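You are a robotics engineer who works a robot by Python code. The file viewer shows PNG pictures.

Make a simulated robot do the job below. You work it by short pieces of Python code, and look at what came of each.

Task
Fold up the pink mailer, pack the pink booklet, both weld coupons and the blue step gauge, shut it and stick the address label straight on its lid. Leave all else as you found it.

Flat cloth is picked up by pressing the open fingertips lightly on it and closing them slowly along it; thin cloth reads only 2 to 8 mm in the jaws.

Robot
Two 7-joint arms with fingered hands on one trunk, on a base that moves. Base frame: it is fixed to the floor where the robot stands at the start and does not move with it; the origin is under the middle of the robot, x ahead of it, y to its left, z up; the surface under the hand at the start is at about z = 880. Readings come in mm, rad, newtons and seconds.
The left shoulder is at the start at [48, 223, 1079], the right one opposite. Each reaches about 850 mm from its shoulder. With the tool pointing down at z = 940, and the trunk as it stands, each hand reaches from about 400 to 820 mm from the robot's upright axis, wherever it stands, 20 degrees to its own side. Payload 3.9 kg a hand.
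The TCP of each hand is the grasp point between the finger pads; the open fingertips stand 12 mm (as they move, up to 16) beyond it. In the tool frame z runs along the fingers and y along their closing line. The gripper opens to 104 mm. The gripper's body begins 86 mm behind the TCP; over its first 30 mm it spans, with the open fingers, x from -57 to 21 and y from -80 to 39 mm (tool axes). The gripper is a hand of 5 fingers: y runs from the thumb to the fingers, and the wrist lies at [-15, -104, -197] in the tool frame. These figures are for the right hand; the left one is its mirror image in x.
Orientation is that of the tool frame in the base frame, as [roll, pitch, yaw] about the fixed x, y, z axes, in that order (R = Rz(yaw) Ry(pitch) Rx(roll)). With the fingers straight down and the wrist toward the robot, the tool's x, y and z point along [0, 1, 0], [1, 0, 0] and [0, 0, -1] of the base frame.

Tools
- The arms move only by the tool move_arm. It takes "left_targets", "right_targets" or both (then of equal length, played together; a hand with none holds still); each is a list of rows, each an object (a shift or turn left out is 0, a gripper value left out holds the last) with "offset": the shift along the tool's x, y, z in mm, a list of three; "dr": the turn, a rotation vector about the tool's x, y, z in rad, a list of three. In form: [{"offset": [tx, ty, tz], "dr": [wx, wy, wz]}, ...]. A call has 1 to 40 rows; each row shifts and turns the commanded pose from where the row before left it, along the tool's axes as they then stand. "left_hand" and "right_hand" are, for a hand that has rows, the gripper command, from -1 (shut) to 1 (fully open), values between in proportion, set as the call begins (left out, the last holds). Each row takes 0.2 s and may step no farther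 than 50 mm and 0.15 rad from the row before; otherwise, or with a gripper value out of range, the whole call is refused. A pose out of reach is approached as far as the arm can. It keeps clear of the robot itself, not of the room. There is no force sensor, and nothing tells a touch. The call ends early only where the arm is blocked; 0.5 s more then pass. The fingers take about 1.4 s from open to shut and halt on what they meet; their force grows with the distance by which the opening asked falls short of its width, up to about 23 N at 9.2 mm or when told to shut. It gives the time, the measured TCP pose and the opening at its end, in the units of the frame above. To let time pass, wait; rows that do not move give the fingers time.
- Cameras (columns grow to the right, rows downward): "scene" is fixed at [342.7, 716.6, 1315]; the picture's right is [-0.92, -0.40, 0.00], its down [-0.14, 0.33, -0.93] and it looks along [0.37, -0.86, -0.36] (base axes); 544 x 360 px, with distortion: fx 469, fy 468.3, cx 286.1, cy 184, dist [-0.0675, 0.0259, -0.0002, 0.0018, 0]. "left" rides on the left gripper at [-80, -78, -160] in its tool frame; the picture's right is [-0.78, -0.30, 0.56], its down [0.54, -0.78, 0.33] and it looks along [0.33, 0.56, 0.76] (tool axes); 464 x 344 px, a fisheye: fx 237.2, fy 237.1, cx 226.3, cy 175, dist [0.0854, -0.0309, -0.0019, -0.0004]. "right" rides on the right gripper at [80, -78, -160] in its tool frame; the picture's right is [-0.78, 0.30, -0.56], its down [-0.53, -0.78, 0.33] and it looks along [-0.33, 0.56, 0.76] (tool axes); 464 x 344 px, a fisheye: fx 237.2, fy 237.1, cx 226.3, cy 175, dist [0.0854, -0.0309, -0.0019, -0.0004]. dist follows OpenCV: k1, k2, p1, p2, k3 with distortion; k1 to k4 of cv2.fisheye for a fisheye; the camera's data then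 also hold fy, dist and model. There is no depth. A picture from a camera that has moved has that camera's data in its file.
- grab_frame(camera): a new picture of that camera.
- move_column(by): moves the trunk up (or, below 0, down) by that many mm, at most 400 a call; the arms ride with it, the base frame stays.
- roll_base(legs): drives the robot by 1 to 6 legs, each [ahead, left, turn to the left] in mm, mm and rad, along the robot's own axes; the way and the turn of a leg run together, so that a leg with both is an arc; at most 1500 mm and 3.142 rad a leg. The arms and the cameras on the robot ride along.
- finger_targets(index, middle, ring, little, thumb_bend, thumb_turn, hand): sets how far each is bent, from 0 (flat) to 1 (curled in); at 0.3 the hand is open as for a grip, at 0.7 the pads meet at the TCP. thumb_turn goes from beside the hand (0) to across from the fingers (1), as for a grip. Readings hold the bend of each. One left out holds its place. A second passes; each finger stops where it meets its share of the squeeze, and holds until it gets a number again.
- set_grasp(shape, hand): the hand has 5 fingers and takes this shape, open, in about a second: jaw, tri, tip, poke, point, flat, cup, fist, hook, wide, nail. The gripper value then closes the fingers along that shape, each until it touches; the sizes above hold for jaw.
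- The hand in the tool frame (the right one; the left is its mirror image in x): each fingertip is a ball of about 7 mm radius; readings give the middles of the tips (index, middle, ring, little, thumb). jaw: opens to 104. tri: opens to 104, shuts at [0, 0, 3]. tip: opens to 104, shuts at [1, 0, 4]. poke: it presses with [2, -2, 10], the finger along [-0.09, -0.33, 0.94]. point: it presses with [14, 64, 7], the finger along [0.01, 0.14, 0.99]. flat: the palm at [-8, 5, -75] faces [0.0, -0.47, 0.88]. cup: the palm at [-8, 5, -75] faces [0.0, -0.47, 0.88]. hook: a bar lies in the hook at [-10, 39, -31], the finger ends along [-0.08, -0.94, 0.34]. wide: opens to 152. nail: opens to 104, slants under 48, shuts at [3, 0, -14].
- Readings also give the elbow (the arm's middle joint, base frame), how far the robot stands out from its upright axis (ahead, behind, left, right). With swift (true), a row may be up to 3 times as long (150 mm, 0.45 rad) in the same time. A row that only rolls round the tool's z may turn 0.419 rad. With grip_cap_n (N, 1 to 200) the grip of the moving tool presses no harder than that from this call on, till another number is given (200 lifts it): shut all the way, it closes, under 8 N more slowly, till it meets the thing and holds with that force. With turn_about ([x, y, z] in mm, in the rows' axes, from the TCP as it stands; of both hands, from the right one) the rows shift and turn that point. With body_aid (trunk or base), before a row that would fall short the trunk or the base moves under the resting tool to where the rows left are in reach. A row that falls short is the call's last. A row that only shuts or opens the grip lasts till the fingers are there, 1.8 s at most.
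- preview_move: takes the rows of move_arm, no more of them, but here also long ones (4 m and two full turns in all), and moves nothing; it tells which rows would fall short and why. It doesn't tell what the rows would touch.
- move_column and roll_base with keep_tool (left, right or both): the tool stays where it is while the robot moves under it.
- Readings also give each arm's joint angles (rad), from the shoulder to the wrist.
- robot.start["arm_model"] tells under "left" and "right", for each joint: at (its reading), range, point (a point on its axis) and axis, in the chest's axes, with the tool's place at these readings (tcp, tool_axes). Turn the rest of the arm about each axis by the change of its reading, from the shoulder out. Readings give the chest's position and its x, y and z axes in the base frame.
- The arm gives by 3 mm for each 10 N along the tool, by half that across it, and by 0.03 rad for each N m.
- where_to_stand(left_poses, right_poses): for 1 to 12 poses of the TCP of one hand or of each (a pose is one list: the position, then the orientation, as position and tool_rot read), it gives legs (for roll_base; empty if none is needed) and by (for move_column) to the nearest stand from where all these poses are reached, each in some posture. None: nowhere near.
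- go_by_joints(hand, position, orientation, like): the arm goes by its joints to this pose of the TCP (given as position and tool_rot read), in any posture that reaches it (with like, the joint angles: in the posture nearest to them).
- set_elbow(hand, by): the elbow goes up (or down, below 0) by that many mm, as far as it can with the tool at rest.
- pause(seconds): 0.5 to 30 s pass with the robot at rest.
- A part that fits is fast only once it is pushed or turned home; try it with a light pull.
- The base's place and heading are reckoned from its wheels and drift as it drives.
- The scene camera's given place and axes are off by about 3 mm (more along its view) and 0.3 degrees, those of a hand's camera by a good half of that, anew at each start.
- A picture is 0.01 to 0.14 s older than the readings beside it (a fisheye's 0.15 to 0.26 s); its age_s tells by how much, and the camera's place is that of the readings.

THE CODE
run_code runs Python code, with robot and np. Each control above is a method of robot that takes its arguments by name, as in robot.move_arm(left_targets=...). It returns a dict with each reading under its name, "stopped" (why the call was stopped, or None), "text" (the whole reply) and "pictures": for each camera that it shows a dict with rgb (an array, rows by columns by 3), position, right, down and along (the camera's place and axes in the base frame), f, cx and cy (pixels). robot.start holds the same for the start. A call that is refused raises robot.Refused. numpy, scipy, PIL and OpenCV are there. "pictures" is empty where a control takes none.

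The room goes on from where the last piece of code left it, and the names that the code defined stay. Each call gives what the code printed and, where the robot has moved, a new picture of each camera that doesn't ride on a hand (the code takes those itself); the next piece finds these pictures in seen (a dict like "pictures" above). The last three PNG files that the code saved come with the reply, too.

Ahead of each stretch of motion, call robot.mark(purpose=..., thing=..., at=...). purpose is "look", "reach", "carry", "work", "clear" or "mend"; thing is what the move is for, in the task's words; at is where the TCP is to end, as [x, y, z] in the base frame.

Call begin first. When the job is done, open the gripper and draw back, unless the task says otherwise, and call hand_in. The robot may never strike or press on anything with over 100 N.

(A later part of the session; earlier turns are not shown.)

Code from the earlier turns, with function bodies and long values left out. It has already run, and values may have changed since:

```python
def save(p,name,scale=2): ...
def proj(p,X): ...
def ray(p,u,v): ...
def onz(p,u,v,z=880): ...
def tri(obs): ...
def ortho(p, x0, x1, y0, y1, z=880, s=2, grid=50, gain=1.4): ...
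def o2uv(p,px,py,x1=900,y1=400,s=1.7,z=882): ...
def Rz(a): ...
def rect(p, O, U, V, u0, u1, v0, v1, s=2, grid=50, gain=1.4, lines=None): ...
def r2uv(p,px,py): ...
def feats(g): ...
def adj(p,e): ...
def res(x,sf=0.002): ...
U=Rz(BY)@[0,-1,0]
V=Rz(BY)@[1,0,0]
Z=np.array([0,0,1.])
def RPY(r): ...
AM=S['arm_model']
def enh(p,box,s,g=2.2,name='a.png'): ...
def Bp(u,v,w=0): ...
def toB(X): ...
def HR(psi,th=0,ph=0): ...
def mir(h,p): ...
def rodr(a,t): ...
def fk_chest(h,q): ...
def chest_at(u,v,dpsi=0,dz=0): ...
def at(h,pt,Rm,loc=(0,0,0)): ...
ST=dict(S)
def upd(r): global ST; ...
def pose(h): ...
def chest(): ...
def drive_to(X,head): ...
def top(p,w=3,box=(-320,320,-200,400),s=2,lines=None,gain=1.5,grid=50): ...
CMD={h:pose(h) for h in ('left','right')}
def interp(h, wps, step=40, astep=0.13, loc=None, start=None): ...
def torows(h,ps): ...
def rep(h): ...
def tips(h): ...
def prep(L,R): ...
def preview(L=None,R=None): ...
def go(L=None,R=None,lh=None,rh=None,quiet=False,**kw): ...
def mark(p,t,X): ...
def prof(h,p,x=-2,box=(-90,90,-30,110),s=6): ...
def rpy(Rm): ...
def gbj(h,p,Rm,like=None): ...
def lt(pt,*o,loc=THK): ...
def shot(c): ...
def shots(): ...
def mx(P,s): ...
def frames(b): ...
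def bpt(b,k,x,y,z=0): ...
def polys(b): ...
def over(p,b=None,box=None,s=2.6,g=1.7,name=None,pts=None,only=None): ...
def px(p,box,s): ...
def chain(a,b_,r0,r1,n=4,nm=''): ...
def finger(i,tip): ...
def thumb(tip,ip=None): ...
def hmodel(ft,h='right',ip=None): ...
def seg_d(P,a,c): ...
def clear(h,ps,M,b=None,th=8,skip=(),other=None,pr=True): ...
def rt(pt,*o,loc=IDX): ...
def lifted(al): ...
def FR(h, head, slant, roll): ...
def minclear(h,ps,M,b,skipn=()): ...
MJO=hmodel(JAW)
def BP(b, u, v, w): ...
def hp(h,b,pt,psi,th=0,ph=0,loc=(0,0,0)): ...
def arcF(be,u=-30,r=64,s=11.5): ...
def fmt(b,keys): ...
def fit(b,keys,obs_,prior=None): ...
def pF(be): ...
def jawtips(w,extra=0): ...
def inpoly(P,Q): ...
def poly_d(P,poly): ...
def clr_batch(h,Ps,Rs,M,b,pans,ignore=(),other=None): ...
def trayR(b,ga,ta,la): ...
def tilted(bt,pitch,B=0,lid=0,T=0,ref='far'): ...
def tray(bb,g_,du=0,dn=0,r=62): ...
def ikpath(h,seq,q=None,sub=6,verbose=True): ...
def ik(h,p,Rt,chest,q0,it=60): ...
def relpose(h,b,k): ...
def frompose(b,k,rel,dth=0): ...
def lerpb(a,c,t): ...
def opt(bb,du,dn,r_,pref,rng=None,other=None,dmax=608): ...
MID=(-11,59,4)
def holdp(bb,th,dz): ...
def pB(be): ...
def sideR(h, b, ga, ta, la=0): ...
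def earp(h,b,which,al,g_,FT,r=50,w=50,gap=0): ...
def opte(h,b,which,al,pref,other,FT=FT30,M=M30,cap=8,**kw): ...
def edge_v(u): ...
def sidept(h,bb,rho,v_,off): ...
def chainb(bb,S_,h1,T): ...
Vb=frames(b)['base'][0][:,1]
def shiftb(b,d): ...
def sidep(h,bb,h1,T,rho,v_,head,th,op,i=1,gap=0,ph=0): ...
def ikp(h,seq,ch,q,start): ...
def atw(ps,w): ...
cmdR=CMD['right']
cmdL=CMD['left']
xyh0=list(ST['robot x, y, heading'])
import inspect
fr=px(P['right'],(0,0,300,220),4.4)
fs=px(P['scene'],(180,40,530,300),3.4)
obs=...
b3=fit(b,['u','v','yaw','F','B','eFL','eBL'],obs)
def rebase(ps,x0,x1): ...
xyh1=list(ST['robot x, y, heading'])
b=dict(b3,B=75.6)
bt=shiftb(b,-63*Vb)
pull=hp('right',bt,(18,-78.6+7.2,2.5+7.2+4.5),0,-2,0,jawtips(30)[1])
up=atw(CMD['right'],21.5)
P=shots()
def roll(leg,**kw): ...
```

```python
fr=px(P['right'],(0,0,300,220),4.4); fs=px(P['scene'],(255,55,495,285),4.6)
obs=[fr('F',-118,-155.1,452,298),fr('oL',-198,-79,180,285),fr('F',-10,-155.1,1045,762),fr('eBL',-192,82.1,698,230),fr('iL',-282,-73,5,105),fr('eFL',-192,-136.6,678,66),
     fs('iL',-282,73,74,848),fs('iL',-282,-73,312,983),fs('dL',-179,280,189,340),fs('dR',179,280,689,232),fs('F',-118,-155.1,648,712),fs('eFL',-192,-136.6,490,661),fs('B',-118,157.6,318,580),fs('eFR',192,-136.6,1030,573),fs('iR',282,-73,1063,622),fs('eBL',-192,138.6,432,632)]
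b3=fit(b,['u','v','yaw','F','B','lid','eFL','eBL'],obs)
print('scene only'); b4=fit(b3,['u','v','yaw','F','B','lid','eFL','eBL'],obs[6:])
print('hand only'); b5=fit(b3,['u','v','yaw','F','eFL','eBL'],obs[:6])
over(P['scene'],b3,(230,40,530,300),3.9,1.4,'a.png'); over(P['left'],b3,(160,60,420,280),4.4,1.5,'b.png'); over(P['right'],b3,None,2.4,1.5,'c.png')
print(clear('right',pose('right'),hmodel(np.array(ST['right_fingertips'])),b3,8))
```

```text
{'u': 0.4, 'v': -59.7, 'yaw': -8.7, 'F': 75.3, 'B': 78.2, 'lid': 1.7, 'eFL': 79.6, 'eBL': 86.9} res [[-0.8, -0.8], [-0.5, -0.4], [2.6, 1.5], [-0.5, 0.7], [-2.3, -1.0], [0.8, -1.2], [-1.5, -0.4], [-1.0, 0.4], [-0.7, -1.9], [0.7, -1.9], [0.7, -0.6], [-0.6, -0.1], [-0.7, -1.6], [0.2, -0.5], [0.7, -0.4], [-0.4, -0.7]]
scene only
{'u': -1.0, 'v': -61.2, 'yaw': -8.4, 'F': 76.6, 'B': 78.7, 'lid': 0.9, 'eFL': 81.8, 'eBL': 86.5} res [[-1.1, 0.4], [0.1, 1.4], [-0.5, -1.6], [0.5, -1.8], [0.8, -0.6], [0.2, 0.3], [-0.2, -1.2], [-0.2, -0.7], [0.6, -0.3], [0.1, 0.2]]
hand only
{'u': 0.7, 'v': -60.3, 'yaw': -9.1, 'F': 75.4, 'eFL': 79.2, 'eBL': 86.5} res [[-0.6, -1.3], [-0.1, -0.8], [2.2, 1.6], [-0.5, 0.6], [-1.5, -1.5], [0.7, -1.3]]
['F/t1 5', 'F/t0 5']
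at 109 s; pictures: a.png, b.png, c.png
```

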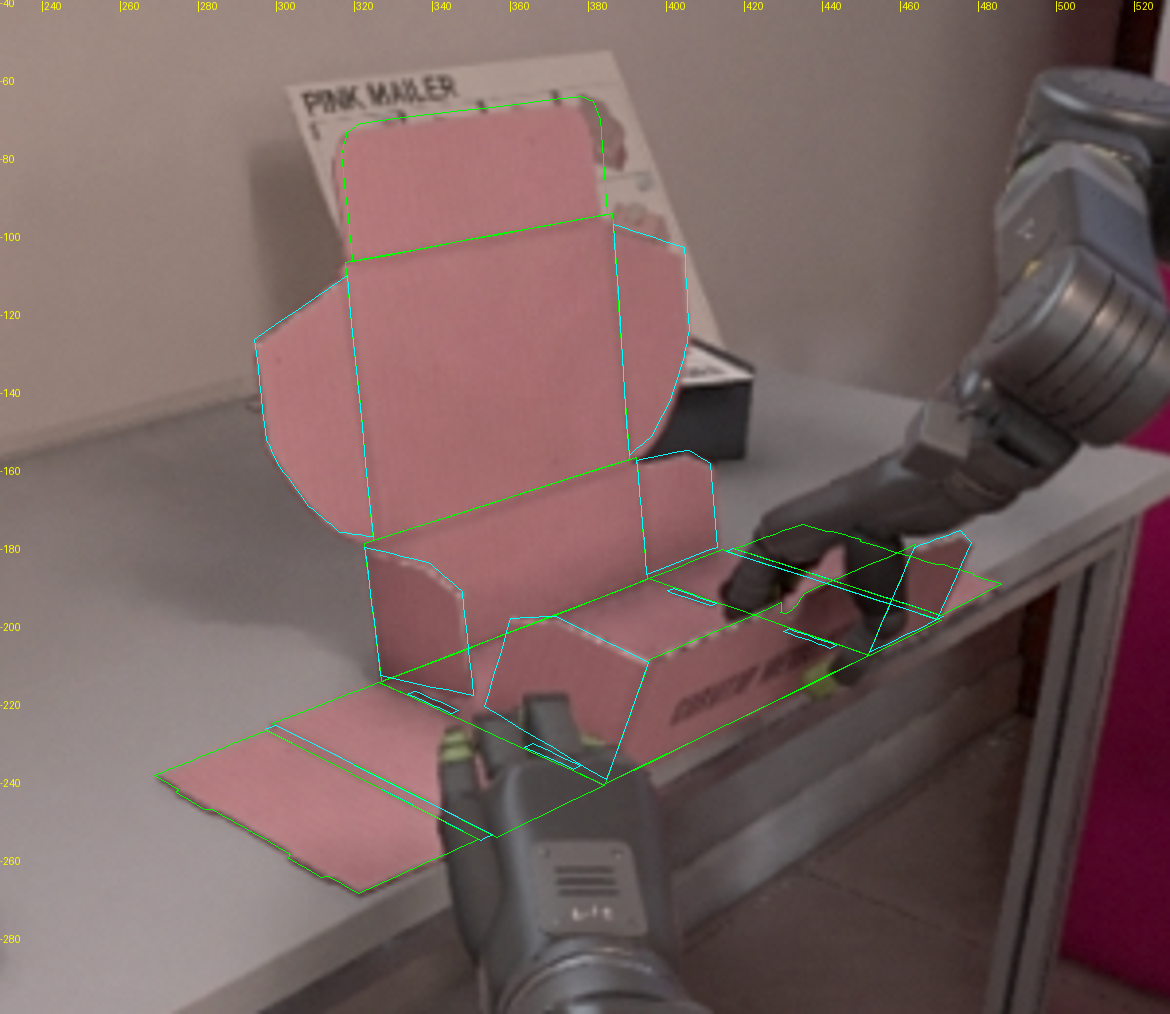

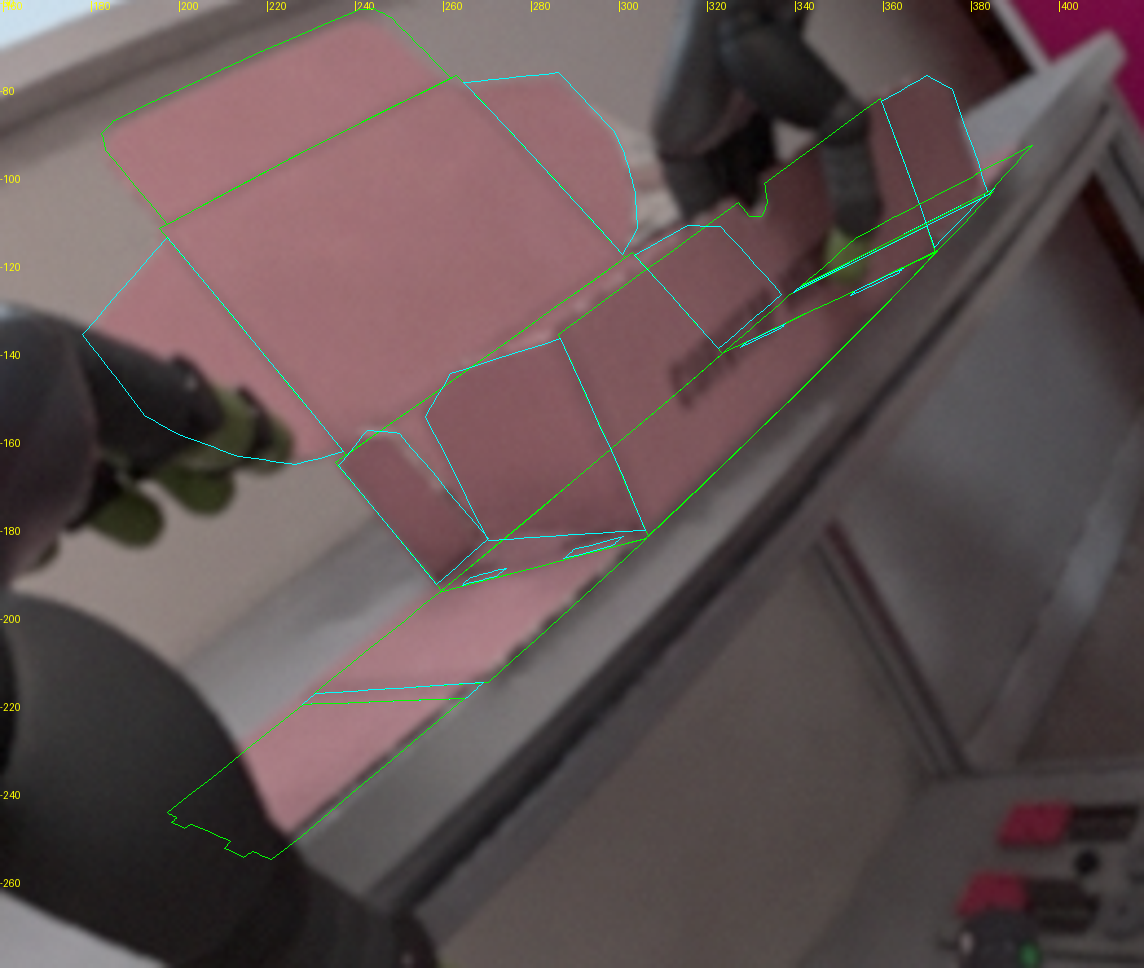

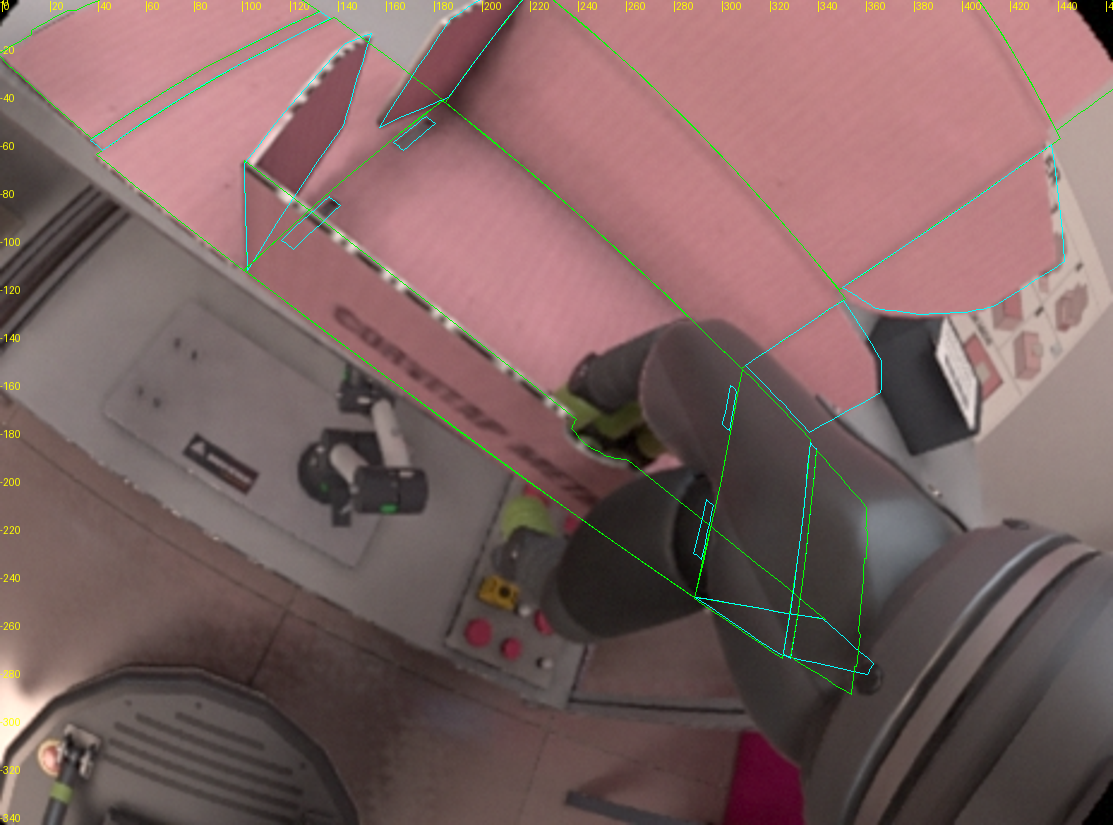

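```python
b=b3
p0,Rr0=CMD['right']; tgt=(p0-25*V+14*U-4*Z,Rr0)
mark('carry','pink mailer',tgt[0])
go(R=interp('right',[(p0-4*V-4*Z,Rr0),tgt],step=7))
print(tips('right').round(1))
P=shots(); bt=dict(b,u=b['u']+9,v=b['v']-22,yaw=-6)
over(P['scene'],bt,(255,55,515,295),4.4,1.4,'a.png'); over(P['right'],bt,(0,0,300,220),4.4,1.5,'c.png')
```

```text
right tcp [  10.6 -190.7   22.6] err [-1.1  2.3  0.7] rot err 0.002 w 31.3 q [ 1.9   0.29 -1.65  2.32  1.15 -1.75  2.09] elb [ 299. -187.  263.]
[[   6.7 -168.3   18.4]
 [  23.2 -169.3   18.4]
 [  39.5 -170.4   22.4]
 [  54.2 -169.6   34.6]
 [   8.9 -214.2   20.3]]
at 111 s; pictures: scene, a.png, c.png
```

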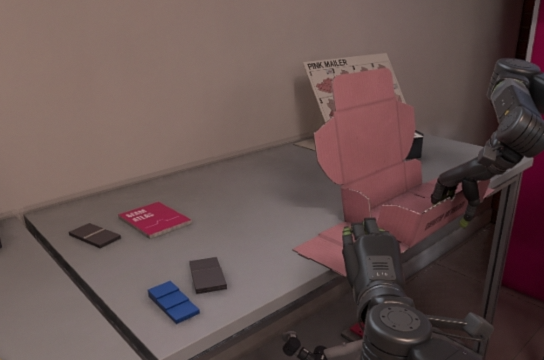

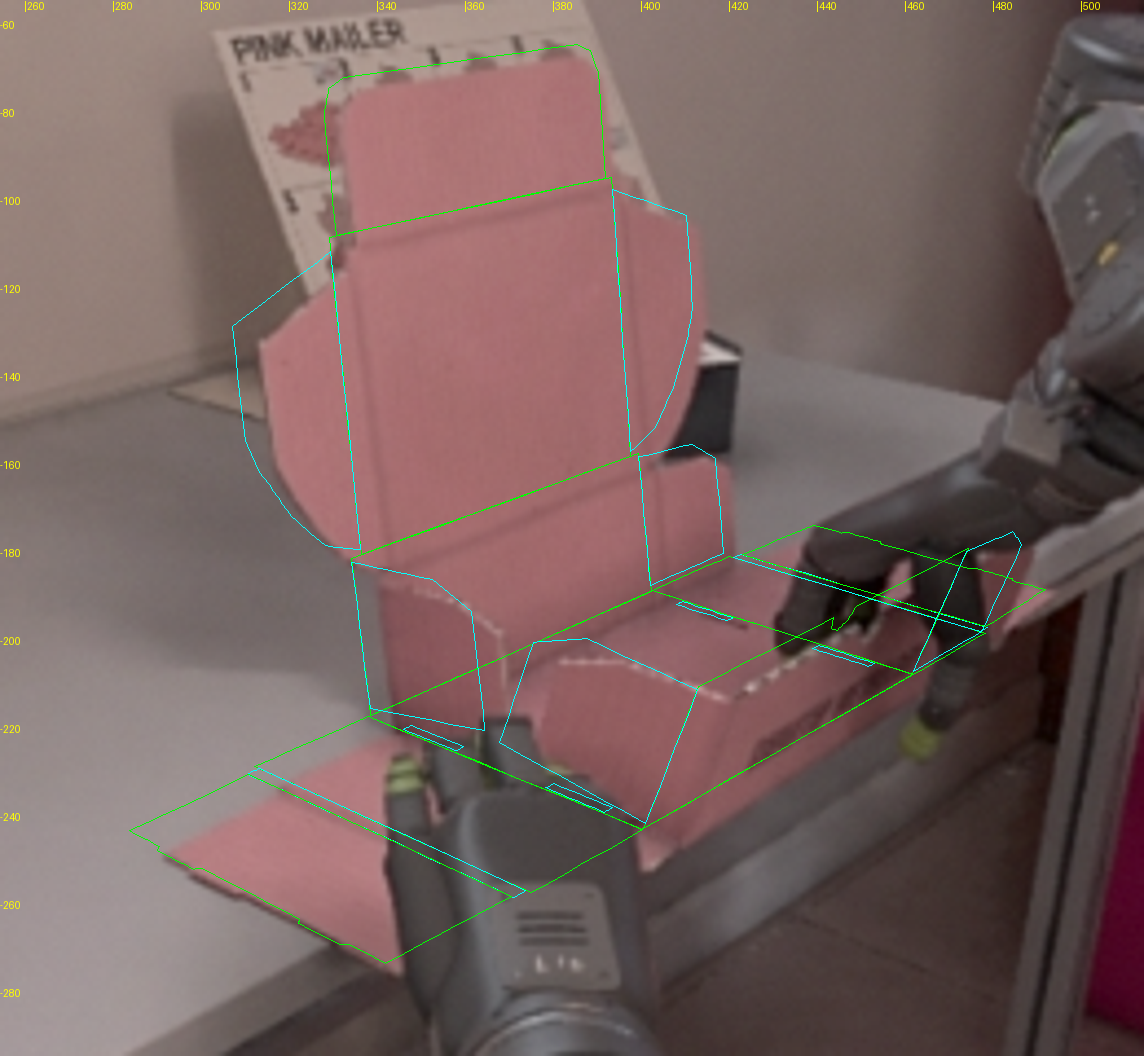

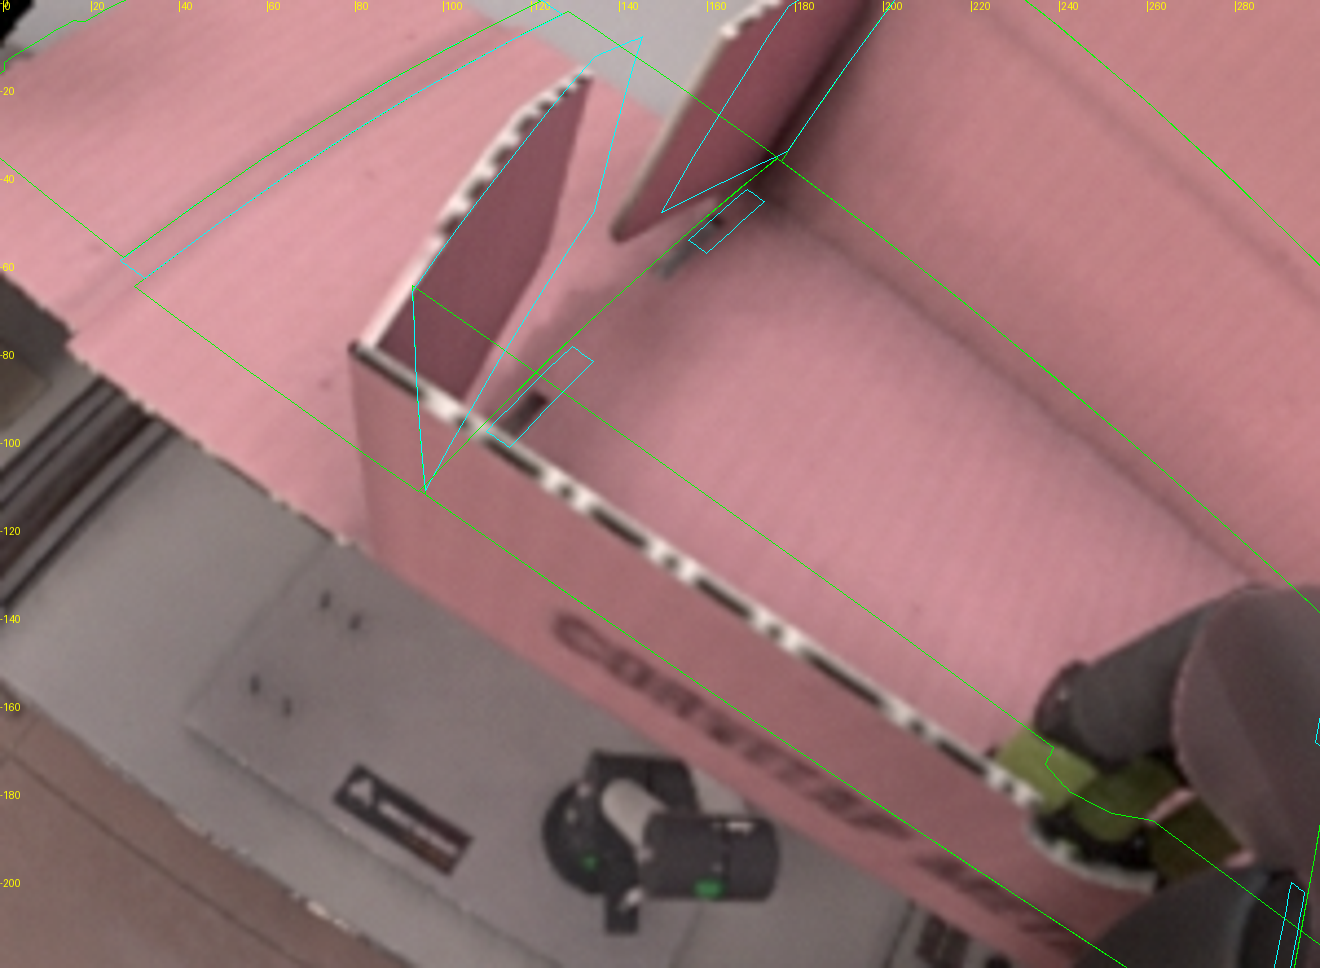

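```python
fr=px(P['right'],(0,0,300,220),4.4); fs=px(P['scene'],(255,55,515,295),4.4)
obs=[fr('F',-118,-155.1,358,343),fr('oL',-198,-79,68,342),fr('F',-10,-155.1,1032,800),fr('eBL',-192,82.1,620,240),fr('eFL',-192,-136.6,590,76),
     fs('iL',-282,73,163,856),fs('iL',-282,-73,398,971),fs('dL',-179,280,261,342),fs('F',-118,-155.1,728,699),fs('eFL',-192,-136.6,560,662),fs('eBL',-192,138.6,501,634),fs('eFR',192,-136.6,1036,552)]
b3=fit(b,['u','v','yaw','F','B','eFL','eBL'],obs)
b4=fit(b3,['u','v','yaw','F','B','eFL','eBL'],obs[5:]); b5=fit(b3,['u','v','yaw','F','eFL','eBL'],obs[:5])
b=dict(b3,lid=0)
over(P['scene'],b,(255,55,515,295),4.4,1.4,'a.png'); over(P['left'],b,(160,60,420,280),4.4,1.5,'b.png'); over(P['right'],b,None,2.4,1.5,'c.png')
print('edge in blank v', [ (round(edge_v(BP(b,u_,-46,0)[0])-BP(b,u_,-46,0)[1]-46)) for u_ in (-260,0,260)])
```

```text
{'u': 6.8, 'v': -96.1, 'yaw': -5.2, 'F': 78.2, 'B': 79.1, 'eFL': 79.7, 'eBL': 86.7} res [[-1.5, -2.0], [1.2, -1.0], [1.1, 1.4], [-1.0, 1.0], [0.6, -1.3], [-1.9, -1.9], [5.5, 2.5], [-0.1, -1.7], [-0.6, -1.2], [-1.0, -1.1], [-0.2, -1.9], [0.7, -1.0]]
{'u': 4.4, 'v': -94.6, 'yaw': -5.4, 'F': 74.9, 'B': 80.8, 'eFL': 77.7, 'eBL': 87.9} res [[-3.6, -1.9], [3.3, 2.6], [0.7, -1.6], [-0.3, 0.2], [-1.3, -1.4], [-0.4, -0.9], [1.3, -0.1]]
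{'u': 6.1, 'v': -94.5, 'yaw': -4.5, 'F': 77.9, 'eFL': 80.3, 'eBL': 87.6} res [[-1.4, -1.0], [0.4, -0.0], [2.0, 0.5], [-0.9, 1.2], [0.6, -1.3]]
edge in blank v [-27, -26, -26]
at 111 s; pictures: a.png, b.png, c.png
```

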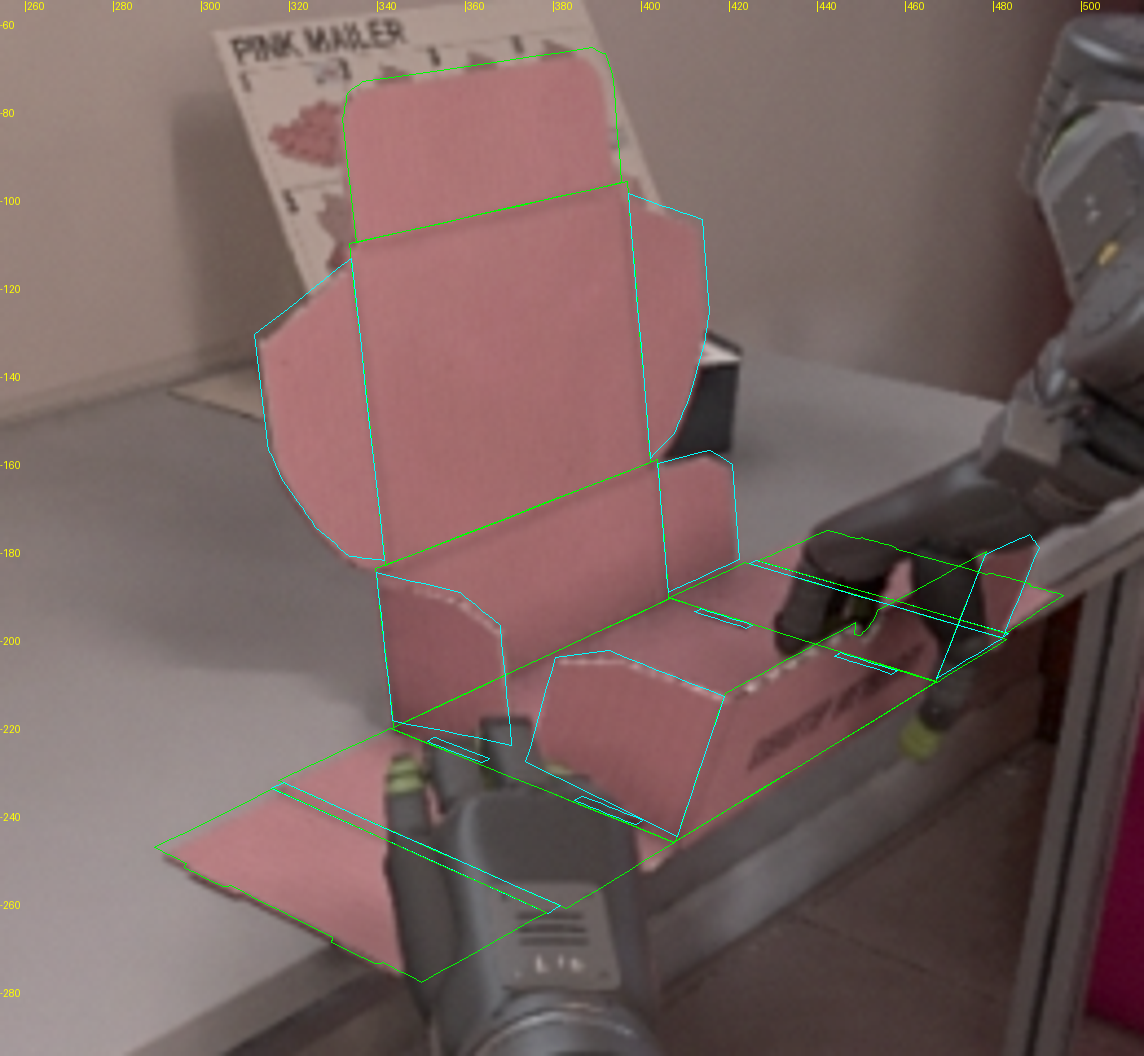

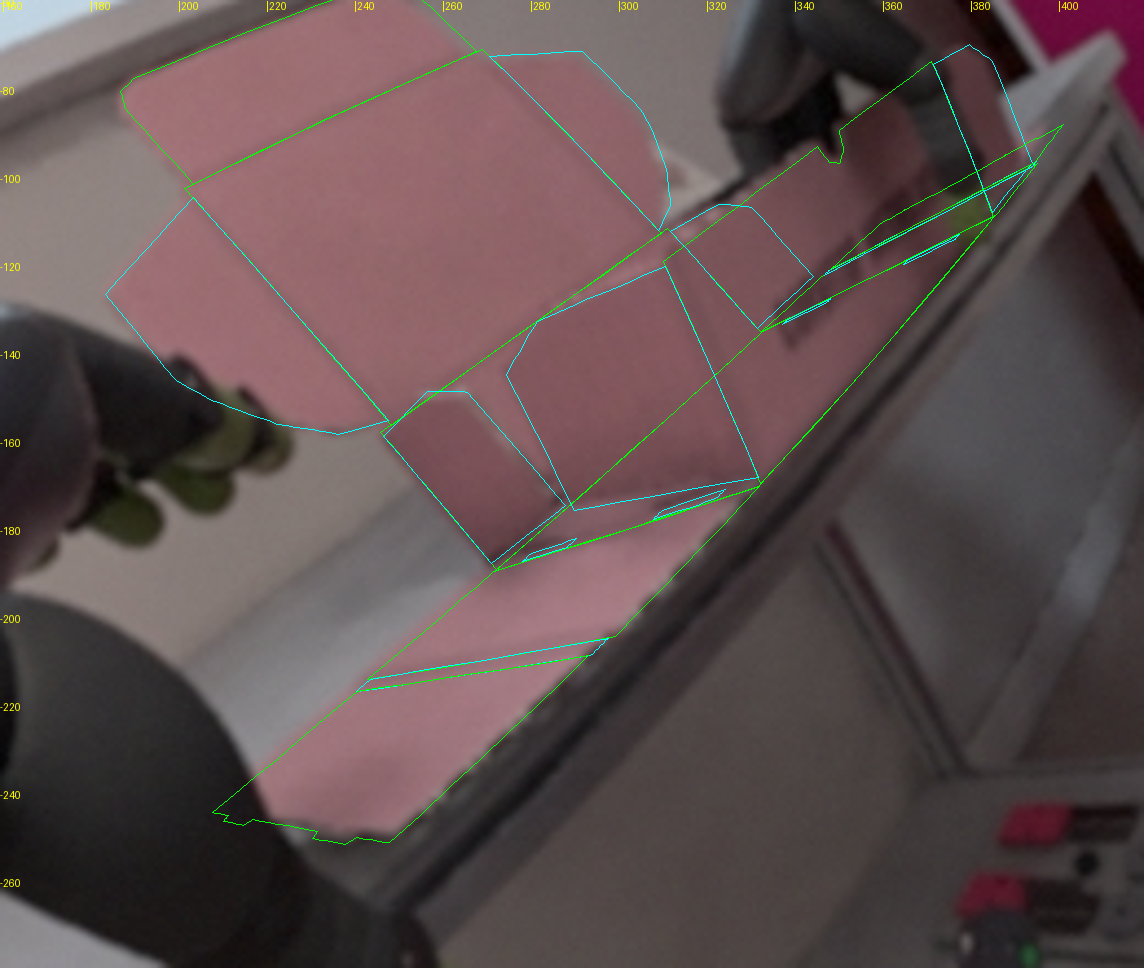

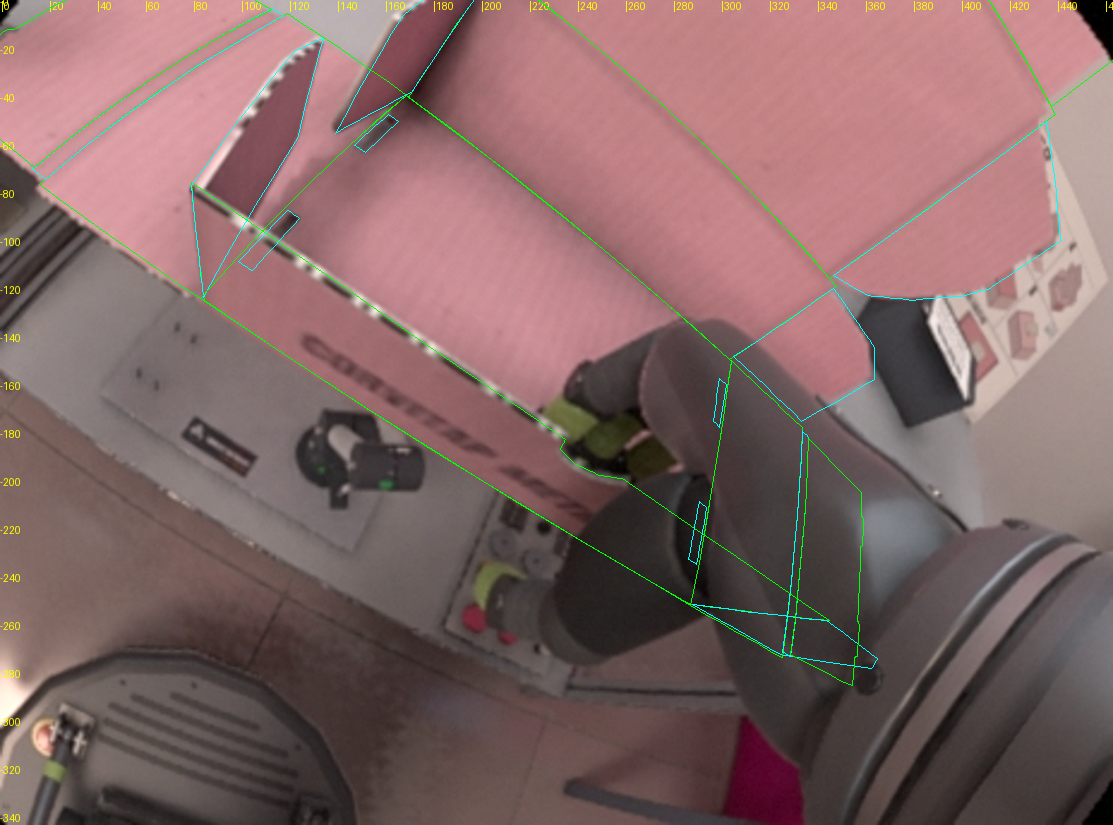

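```python
b=dict(b,u=6.4,v=-95.2,yaw=-5.0,F=77.5,B=78.5,eFL=80)
Ub=frames(b)['base'][0][:,0]; Vb=frames(b)['base'][0][:,1]
for vv in (-16,-12,-9): 
    hS=hp('right',b,(20,vv,9.7),0,-2,0,MID); print(vv,toB(hS[0]).round(),clear('right',hS,MJO,b,8))
hS=hp('right',b,(20,-11,9.7),0,-2,0,MID)
L_=[(0,0,52,-100,45,62,64,16),(0,0,52,-52,45,62,64,16),(12,5,52,-50,48,62,64,3),(30,12,52,-44,60,58,64,2),(55,20,50,-34,75,52,64,1),(80,30,48,-22,88,45,64,0),(90,55,45,-14,90,40,64,0),(90,90,42,-14,90,35,64,0),(90,120,42,-14,90,20,50,0),(90,150,42,-14,90,7,34,0),(90,180,42,-14,90,-2,13,0)]
seq=[]
for h1,T,rho,v_,hd,th,op,gap in L_:
    ps,bc,M=sidep('left',b,h1,T,rho,v_,hd,th,op,gap=gap); seq.append(ps)
    print((h1,T),toB(ps[0]).round(),clear('left',ps,M,dict(bc,eFL=90 if h1>70 else 80),10,other=(hS,MJO)))
Lw=interp('left',seq,step=60,astep=0.3); preview(Lw)
```

```text
-16 [   9. -171.   16.] ['base/t1 0', 'base/t0 1', 'F/th 4', 'table/t1 3', 'table/t0 3']
-12 [   9. -167.   16.] ['base/t1 0', 'base/t0 1', 'F/th 1', 'table/t1 3', 'table/t0 3']
-9 [   9. -164.   16.] ['base/t1 0', 'base/t0 1', 'F/th -1', 'table/t1 3', 'table/t0 3']
(0, 0) [-271. -196.  -55.] []
(0, 0) [-267. -149.  -55.] ['iL/f1 -5', 'iL/f2 -2', 'table/t3 8', 'table/t2 8']
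(12, 5) [-267. -146.   -7.] ['iL/f1 -8', 'iL/f0 -7']
(30, 12) [-256. -139.   43.] ['iL/f0 -6', 'iL/t0 -4']
(55, 20) [-214. -128.   93.] ['iL/t0 -3', 'iL/t1 1']
(80, 30) [-153. -116.  113.] ['iL/t0 -0', 'iL/t1 0']
(90, 55) [-114. -110.  102.] ['iL/t1 0', 'iL/t0 1']
(90, 90) [-103. -111.   79.] ['eFL/tt 8', 'oL/tt 7', 'iL/t1 0', 'iL/t0 1']
(90, 120) [ -99. -111.   68.] ['eFL/tt 4', 'eFL/th 6', 'oL/tt 2', 'oL/th 5', 'iL/t1 -0', 'iL/t0 0']
(90, 150) [-102. -111.   55.] ['eFL/tt 2', 'eFL/th 3', 'oL/tt 0', 'oL/th 2', 'sL/th 8', 'iL/t1 0', 'iL/t0 0']
(90, 180) [-110. -110.   45.] ['eFL/tt 1', 'eFL/th 1', 'oL/tt -1', 'oL/th -0', 'sL/th 7', 'iL/t1 -0', 'iL/t0 0']
14 rows: left hand would fall short: row 2, 3, 4, 5, 6, 7, 8, 9, 10, 11, 12, 13, 14 (row 2: joint 2, 3 at its end (1 is at the shoulder); short by 46.0 mm and 0.07 rad; another posture of the arm reaches the last pose; with body_aid the robot looks for a place from which the rows are in reach)
left fingertips at the last pose, as now bent (base frame): [[473.0, -166.0, 921.0], [488.0, -173.0, 920.0], [504.0, -180.0, 924.0], [518.0, -184.0, 942.0], [522.0, -60.0, 926.0]]
at 111 s; pictures: scene
```

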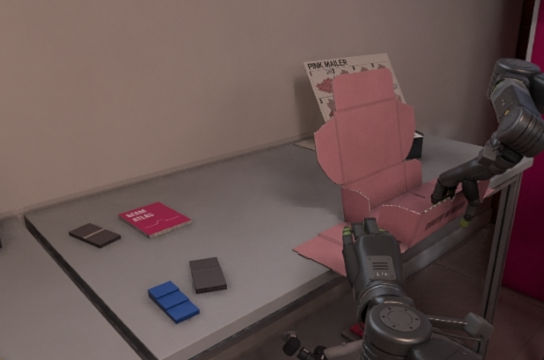

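```python
def fkw(h,q):
    P_,Rr,pts,axs=fk_chest(h,q); cp,cR=chest(); return (cp+cR@P_,cR@Rr),pts@cR.T+cp
q0=np.array(ST['left_joint angles']); print(toB(fkw('left',q0)[0][0]))
for name,ps in (('pre',seq[0]),):
  for guess in ([-0.19,0.26,0.61,1.94,2.03,-1.31,-1.37],[-0.6,0.7,0.8,2.1,2.5,-0.8,-1.5]):
    q1,err,mg,pts=ik('left',*ps,chest(),guess); print(q1.round(2),err)
    for t in np.linspace(0,1,9):
        ps_,pts=fkw('left',q0+(q1-q0)*t); print('  ',round(t,2),toB(ps_[0]).round(),'wr',toB(pts[5]).round(),'elb',toB(pts[3]).round(),clear('left',ps_,MJO,b,25,other=(pose('right'),MJO)))
```

```text
[-298.03205435 -196.46167985   51.50288695]
[-0.21  0.21  0.64  1.98  2.05 -1.33 -1.37] 1.206594314511017e-13
   0.0 [-298. -196.   52.] wr [-476. -326.   90.] elb [-506. -628.   87.] []
   0.12 [-303. -192.   58.] wr [-478. -289.  157.] elb [-541. -586.  163.] []
   0.25 [-264. -179.   64.] wr [-436. -234.  196.] elb [-555. -513.  200.] []
   0.38 [-200. -172.   66.] wr [-375. -187.  204.] elb [-548. -435.  187.] ['F/t0 19', 'F/t1 19', 'eFL/t1 16', 'eFL/t2 18']
   0.5 [-137. -173.   73.] wr [-325. -161.  194.] elb [-524. -380.  130.] ['F/t1 15', 'F/t0 16']
   0.62 [-103. -170.   87.] wr [-311. -151.  167.] elb [-486. -368.   48.] ['eFL/tt 10', 'eFL/th 14']
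   0.75 [-116. -156.   85.] wr [-338. -160.  116.] elb [-435. -405.  -35.] ['eFL/tt 16', 'eFL/th 22']
   0.88 [-178. -150.   39.] wr [-394. -210.   34.] elb [-374. -485.  -92.] ['eFL/t0 16', 'eFL/t1 19', 'oL/th 7', 'oL/tt 8', 'sL/th 1', 'sL/tt 6', 'iL/th -7', 'iL/tt 6']
   1.0 [-271. -196.  -55.] wr [-452. -328.  -54.] elb [-306. -589. -104.] ['iL/t2 4', 'iL/t3 9']
[-0.21  0.21  0.64  1.98  2.05 -1.33 -1.37] 2.615807287190091e-13
   0.0 [-298. -196.   52.] wr [-476. -326.   90.] elb [-506. -628.   87.] []
   0.12 [-303. -192.   58.] wr [-479. -289.  157.] elb [-541. -586.  163.] []
   0.25 [-264. -179.   63.] wr [-436. -234.  196.] elb [-555. -513.  200.] []
   0.38 [-200. -172.   65.] wr [-375. -187.  204.] elb [-548. -435.  187.] ['F/t0 19', 'F/t1 20', 'eFL/t1 16', 'eFL/t2 18']
   0.5 [-137. -173.   73.] wr [-325. -161.  193.] elb [-524. -381.  130.] ['F/t1 15', 'F/t0 15']
   0.62 [-103. -170.   86.] wr [-311. -151.  167.] elb [-486. -368.   48.] ['eFL/tt 10', 'eFL/th 15']
   0.75 [-116. -156.   84.] wr [-338. -160.  115.] elb [-435. -405.  -34.] ['eFL/tt 17', 'eFL/th 22']
   0.88 [-178. -150.   39.] wr [-394. -210.   34.] elb [-375. -485.  -91.] ['eFL/t0 16', 'eFL/t1 19', 'oL/th 7', 'oL/tt 8', 'sL/th 1', 'sL/tt 6', 'iL/th -7', 'iL/tt 6']
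   1.0 [-271. -196.  -55.] wr [-452. -328.  -54.] elb [-306. -590. -104.] ['iL/t2 4', 'iL/t3 9']
at 111 s; pictures: none, as the robot has not moved
```

```python
print(AM['left']['axis'],AM['left']['at'])
def trypath(hd0,th0,ph0=0,rho0=52,pr=False):
    L_=[(0,0,rho0,-100,hd0,th0,64,16),(0,0,rho0,-52,hd0,th0,64,16),(12,5,rho0,-50,hd0+3,th0,64,3),(30,12,52,-44,(hd0+75)/2,min(th0,58),64,2),(55,20,50,-34,max(75,hd0),min(th0,52),64,1),(80,30,48,-22,88,min(th0,45),64,0),(90,55,45,-14,90,40,64,0),(90,90,42,-14,90,35,64,0),(90,120,42,-14,90,20,50,0),(90,150,42,-14,90,7,34,0),(90,180,42,-14,90,-2,13,0)]
    seq=[]
    for i,(h1,T,rho,v_,hd,th,op,gap) in enumerate(L_):
        ps,bc,M=sidep('left',b,h1,T,rho,v_,hd,th,op,gap=gap,ph=ph0*(1 if i<3 else .5 if i==3 else 0)); seq.append(ps)
        if pr: print((h1,T),toB(ps[0]).round(),clear('left',ps,M,dict(bc,eFL=90 if h1>70 else 80),10,other=(hS,MJO)))
    return seq
for hd0,th0 in ((45,50),(45,40),(60,60),(60,50),(75,60),(75,50),(85,55)):
    seq=trypath(hd0,th0); Lw=interp('left',seq,step=60,astep=0.3)
    r=robot.preview_move(left_targets=torows('left',Lw)); print(hd0,th0,len(Lw),r['text'].split('left fingertips')[0][:260])
```

```text
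[[-0.0001, -1.0, 0.0011], [-0.5721, 0.001, 0.8202], [-0.7475, -0.412, -0.521], [0.6475, -0.277, -0.71], [-0.136, 0.8747, -0.4653], [-0.6404, -0.436, -0.6323], [-0.7029, 0.001, 0.7113]] [2.17835, 0.42412, -1.26309, 1.58703, 1.41511, -1.80746, 1.12207]
45 50 14 left hand would fall short: row 2, 3, 4, 5, 6, 7, 8, 9, 10, 11, 12, 13 (row 2: joint 3, 5 at its end (1 is at the shoulder); short by 28.0 mm and 0.0 rad; another posture of the arm reaches the last pose; with body_aid the robot looks for a place from which th
45 40 14 left hand would fall short: row 3, 6, 7, 8, 9, 10, 11 (row 3: joint 3, 5 at its end (1 is at the shoulder); short by 12.0 mm and 0.0 rad; another posture of the arm reaches the last pose; with body_aid the robot looks for a place from which the rows are in rea
60 60 14 left hand would fall short: row 1, 2, 3, 4, 5, 6, 7, 8, 9, 10, 11, 12, 13 (row 1: joint 3, 5 at its end (1 is at the shoulder); short by 10.0 mm and 0.035 rad; another posture of the arm reaches the last pose; with body_aid the robot looks for a place from whi
60 50 14 left hand would fall short: row 2, 3, 4, 5, 6, 7, 8, 9, 10, 11, 12, 13, 14 (row 2: joint 1, 2, 3 at its end (1 is at the shoulder); short by 26.0 mm and 0.07 rad; another posture of the arm reaches the last pose; with body_aid the robot looks for a place from 
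75 60 14 left hand would fall short: row 1, 2, 3, 4, 5, 6, 7, 8, 9, 10, 11, 12, 13 (row 1: joint 3, 5 at its end (1 is at the shoulder); short by 18.0 mm and 0.087 rad; another posture of the arm reaches the last pose; with body_aid the robot looks for a place from whi
75 50 14 left hand would fall short: row 1, 2, 3, 4, 5, 6, 7, 8, 9, 10, 11, 12, 13 (row 1: joint 3, 5 at its end (1 is at the shoulder); short by 7.0 mm and 0.035 rad; another posture of the arm reaches the last pose; with body_aid the robot looks for a place from whic
85 55 15 left hand would fall short: row 2, 3, 4, 5, 6, 7, 8, 9, 10, 11, 12, 13, 14 (row 2: joint 3, 5 at its end (1 is at the shoulder); short by 35.0 mm and 0.244 rad; another posture of the arm reaches the last pose; with body_aid the robot looks for a place from wh
at 111 s; pictures: scene
```

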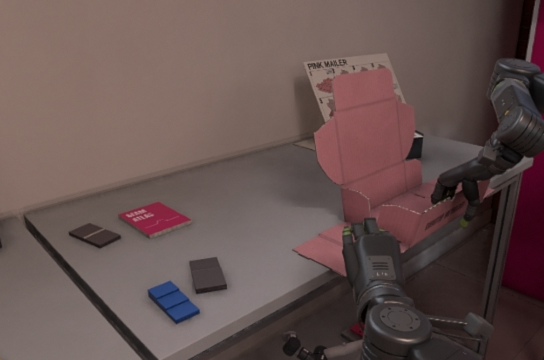

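```python
print([k for k in ST.keys()]); print(toB(chest()[0]),chest()[1].round(3))
seq=trypath(45,62)
for dz in (-60,-90,-120):
    ch=(chest()[0]+[0,0,dz],chest()[1]); print('dz',dz)
    q,err,mg,pts=ik('right',*hS,ch,ST['right_joint angles']); print(' right',q.round(2),round(err),toB(pts[3]).round())
    ikp('left',[(i,s_) for i,s_ in enumerate(seq)],ch,np.array(ST['left_joint angles']),(CMD['left'][0]+[0,0,dz],CMD['left'][1]))
```

```text
['stopped', 'text', 'time_s', 'left_position', 'left_tool_rot', 'left_width', 'left_shape', 'left_bend', 'left_fingertips', 'left_joint angles', 'left_elbow', 'right_position', 'right_tool_rot', 'right_width', 'right_shape', 'right_bend', 'right_fingertips', 'right_joint angles', 'right_elbow', 'trunk travel left (down, up)', 'robot x, y, heading', 'stands out', 'chest position', 'chest axes', 'pictures', 'arm_model', 'taken', "left joints allow a turn about the tool's z of", "right joints allow a turn about the tool's z of"]
[  -2.6205859  -537.81008866  206.4       ] [[ 0.945  0.302  0.122]
 [-0.3    0.953 -0.037]
 [-0.128 -0.002  0.992]]
dz -60
 right [ 2.18  0.33 -1.73  2.21  1.37 -1.53  1.96] 0 [ 307. -219.  287.]
0 err 32 32 [ 2.66  2.5  -2.57  2.12  2.46 -0.89 -1.52] elb [-431. -630.  -80.] wr [-463. -331.  -42.]
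1 err 94 94 [ 2.86  2.5  -2.57  2.05  2.34 -0.87 -1.42] elb [-432. -584. -100.] wr [-480. -296.  -20.]
2 err 84 90 [ 2.84  2.3  -2.57  2.08  2.51 -0.78 -1.42] elb [-478. -570.  -58.] wr [-479. -279.   28.]
3 err 99 99 [ 2.72  1.77 -2.57  1.99  2.86 -0.79 -1.72] elb [-550. -512.   86.] wr [-476. -219.  108.]
4 err 18 140 [ 0.9   1.36 -0.69  1.88  2.86 -0.96 -1.39] elb [-544. -431.   94.] wr [-433. -152.  132.]
5 err 0 0 [ 0.92  0.69 -0.19  1.75  2.18 -1.45 -0.75] elb [-431. -303.  -25.] wr [-365.  -89.  179.]
6 err 0 0 [ 1.    0.62 -0.3   1.75  2.08 -1.45 -0.72] elb [-412. -280.  -18.] wr [-319.  -77.  186.]
7 err 0 0 [ 1.02  0.65 -0.4   1.78  2.04 -1.42 -0.72] elb [-417. -280.  -12.] wr [-299.  -78.  181.]
8 err 0 0 [ 1.25  0.72 -0.68  1.79  1.99 -1.43 -0.65] elb [-433. -263.   45.] wr [-262.  -82.  217.]
9 err 0 0 [ 1.47  0.75 -0.95  1.79  1.96 -1.43 -0.6 ] elb [-438. -252.   97.] wr [-228.  -85.  238.]
10 err 0 0 [ 1.61  0.75 -1.12  1.79  1.94 -1.46 -0.57] elb [-435. -246.  128.] wr [-206.  -87.  246.]
dz -90
 right [ 2.25  0.34 -1.69  2.17  1.45 -1.53  1.91] 0 [ 311. -231.  275.]
0 err 2 2 [ 2.63  2.43 -2.57  2.18  2.51 -0.82 -1.48] elb [-448. -629.  -94.] wr [-452. -328.  -53.]
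1 err 82 82 [ 2.82  2.38 -2.57  2.1   2.43 -0.77 -1.41] elb [-460. -583. -104.] wr [-473. -291.  -22.]
2 err 58 71 [ 2.81  2.2  -2.57  2.12  2.6  -0.72 -1.4 ] elb [-497. -565.  -63.] wr [-469. -274.   18.]
3 err 68 68 [ 2.78  1.79 -2.57  2.01  2.86 -0.79 -1.57] elb [-549. -511.   50.] wr [-472. -221.   92.]
4 err 15 127 [ 1.01  1.37 -0.72  1.88  2.86 -0.96 -1.31] elb [-545. -427.   72.] wr [-433. -152.  132.]
5 err 0 0 [ 1.    0.68 -0.19  1.74  2.18 -1.46 -0.68] elb [-430. -290.  -39.] wr [-365.  -89.  179.]
6 err 0 0 [ 1.08  0.62 -0.31  1.73  2.09 -1.46 -0.66] elb [-410. -267.  -31.] wr [-319.  -77.  186.]
7 err 0 0 [ 1.1   0.64 -0.4   1.76  2.05 -1.44 -0.66] elb [-415. -268.  -25.] wr [-299.  -78.  181.]
8 err 0 0 [ 1.33  0.71 -0.68  1.76  2.02 -1.45 -0.61] elb [-430. -254.   33.] wr [-262.  -82.  217.]
9 err 0 0 [ 1.55  0.74 -0.95  1.76  2.   -1.47 -0.57] elb [-434. -246.   85.] wr [-228.  -85.  238.]
10 err 0 0 [ 1.69  0.73 -1.12  1.75  1.99 -1.49 -0.56] elb [-431. -243.  116.] wr [-206.  -87.  246.]
dz -120
 right [ 2.3   0.36 -1.65  2.13  1.53 -1.55  1.85] 0 [ 315. -242.  260.]
0 err 0 0 [ 2.61  2.38 -2.5   2.23  2.53 -0.77 -1.41] elb [-461. -626. -111.] wr [-452. -328.  -54.]
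1 err 58 58 [ 2.79  2.29 -2.57  2.14  2.51 -0.7  -1.39] elb [-480. -578. -111.] wr [-464. -287.  -30.]
2 err 23 42 [ 2.8   2.14 -2.57  2.15  2.63 -0.67 -1.35] elb [-509. -559.  -76.] wr [-460. -270.    3.]
3 err 62 62 [ 2.73  1.75 -2.55  2.02  2.86 -0.79 -1.5 ] elb [-551. -509.   30.] wr [-467. -219.   60.]
4 err 3 113 [ 1.1   1.35 -0.72  1.87  2.86 -0.97 -1.2 ] elb [-543. -420.   46.] wr [-433. -152.  132.]
5 err 0 0 [ 1.09  0.67 -0.2   1.71  2.19 -1.47 -0.62] elb [-427. -276.  -52.] wr [-365.  -89.  179.]
6 err 0 0 [ 1.16  0.61 -0.31  1.71  2.1  -1.47 -0.6 ] elb [-407. -255.  -43.] wr [-319.  -77.  186.]
7 err 0 0 [ 1.18  0.63 -0.4   1.73  2.07 -1.46 -0.61] elb [-412. -256.  -37.] wr [-299.  -78.  181.]
8 err 0 0 [ 1.41  0.7  -0.69  1.73  2.05 -1.48 -0.57] elb [-426. -245.   22.] wr [-262.  -82.  217.]
9 err 0 0 [ 1.63  0.72 -0.96  1.71  2.04 -1.5  -0.55] elb [-429. -241.   74.] wr [-228.  -85.  238.]
10 err 0 0 [ 1.76  0.71 -1.12  1.71  2.03 -1.53 -0.54] elb [-427. -240.  105.] wr [-206.  -87.  246.]
at 111 s; pictures: none, as the robot has not moved
```

```python
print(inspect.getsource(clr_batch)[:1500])
M64=hmodel(jawtips(64))
def mincl(h,ps,M,b,other):
    c=clear(h,ps,M,b,60,other=other); return min([float(x.split()[-1]) for x in c]+[60])
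rng=np.random.default_rng(0); res_=[]
oth=(pose('right'),MJO)
for it in range(260):
    du,dv,dw=rng.uniform(-110,20),rng.uniform(-90,0),rng.uniform(-70,60); hd=rng.uniform(20,70); th=rng.uniform(15,65)
    ps=hp('left',b,(-258+du,-100+dv,-23+dw),-hd,th,0,jawtips(64)[1])
    g_=[rng.uniform(-.5,.8),rng.uniform(.3,1.3),rng.uniform(-.3,.9),2.0,2.3,-1.0,-1.3]
    q1,err,mg,pts=ik('left',*ps,chest(),g_,it=25)
    if err>2 or q1[1]>1.5 or q1[5]>0 or mg<.08: continue
    path=[fkw('left',q0+(q1-q0)*t)[0] for t in np.linspace(0,1,9)]
    c=min(mincl('left',p_,MJO,b,oth) for p_ in path[2:])
    Ln=sum(np.linalg.norm(path[i+1][0]-path[i][0]) for i in range(8))+np.linalg.norm(ps[0]-seq[0][0])
    res_.append((c,Ln,(du,dv,dw,hd,th),q1,ps))
for r_ in sorted([x for x in res_ if x[0]>=20],key=lambda x:x[1])[:10]: print(r_[0],round(r_[1]),np.round(r_[2]),r_[3].round(2))
print(len(res_),max(x[0] for x in res_))
```

```text
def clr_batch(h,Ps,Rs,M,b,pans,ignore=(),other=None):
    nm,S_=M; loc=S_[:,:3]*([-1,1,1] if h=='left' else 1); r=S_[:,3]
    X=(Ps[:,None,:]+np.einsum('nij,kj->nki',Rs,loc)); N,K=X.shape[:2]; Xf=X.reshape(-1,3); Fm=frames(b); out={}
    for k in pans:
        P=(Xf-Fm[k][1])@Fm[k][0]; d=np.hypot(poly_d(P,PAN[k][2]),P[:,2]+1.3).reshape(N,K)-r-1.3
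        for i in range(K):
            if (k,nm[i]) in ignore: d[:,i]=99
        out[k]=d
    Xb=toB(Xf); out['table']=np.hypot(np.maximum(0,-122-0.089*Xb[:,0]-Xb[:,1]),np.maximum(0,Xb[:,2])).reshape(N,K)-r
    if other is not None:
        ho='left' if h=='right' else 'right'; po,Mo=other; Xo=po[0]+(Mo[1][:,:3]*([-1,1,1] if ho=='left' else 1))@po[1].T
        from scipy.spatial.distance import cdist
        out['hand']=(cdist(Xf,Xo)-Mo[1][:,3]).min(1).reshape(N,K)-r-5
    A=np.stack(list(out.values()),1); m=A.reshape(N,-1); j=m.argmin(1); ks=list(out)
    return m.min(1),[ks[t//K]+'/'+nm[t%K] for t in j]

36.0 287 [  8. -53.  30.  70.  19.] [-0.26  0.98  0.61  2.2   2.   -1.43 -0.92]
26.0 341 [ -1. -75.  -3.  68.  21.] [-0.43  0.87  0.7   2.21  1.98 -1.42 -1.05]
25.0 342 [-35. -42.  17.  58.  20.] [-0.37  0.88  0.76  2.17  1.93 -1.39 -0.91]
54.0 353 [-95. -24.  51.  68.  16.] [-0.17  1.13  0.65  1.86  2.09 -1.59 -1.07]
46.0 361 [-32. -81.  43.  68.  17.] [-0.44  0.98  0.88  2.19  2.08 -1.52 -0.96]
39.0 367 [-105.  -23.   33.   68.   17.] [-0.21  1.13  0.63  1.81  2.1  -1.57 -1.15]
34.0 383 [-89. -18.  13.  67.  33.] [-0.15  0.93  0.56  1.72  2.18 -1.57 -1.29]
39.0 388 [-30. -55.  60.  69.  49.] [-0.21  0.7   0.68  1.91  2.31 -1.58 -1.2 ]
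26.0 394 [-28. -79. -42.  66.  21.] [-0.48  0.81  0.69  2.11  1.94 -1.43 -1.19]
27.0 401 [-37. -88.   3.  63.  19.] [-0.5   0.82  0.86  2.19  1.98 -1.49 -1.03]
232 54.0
at 111 s; pictures: none, as the robot has not moved
```

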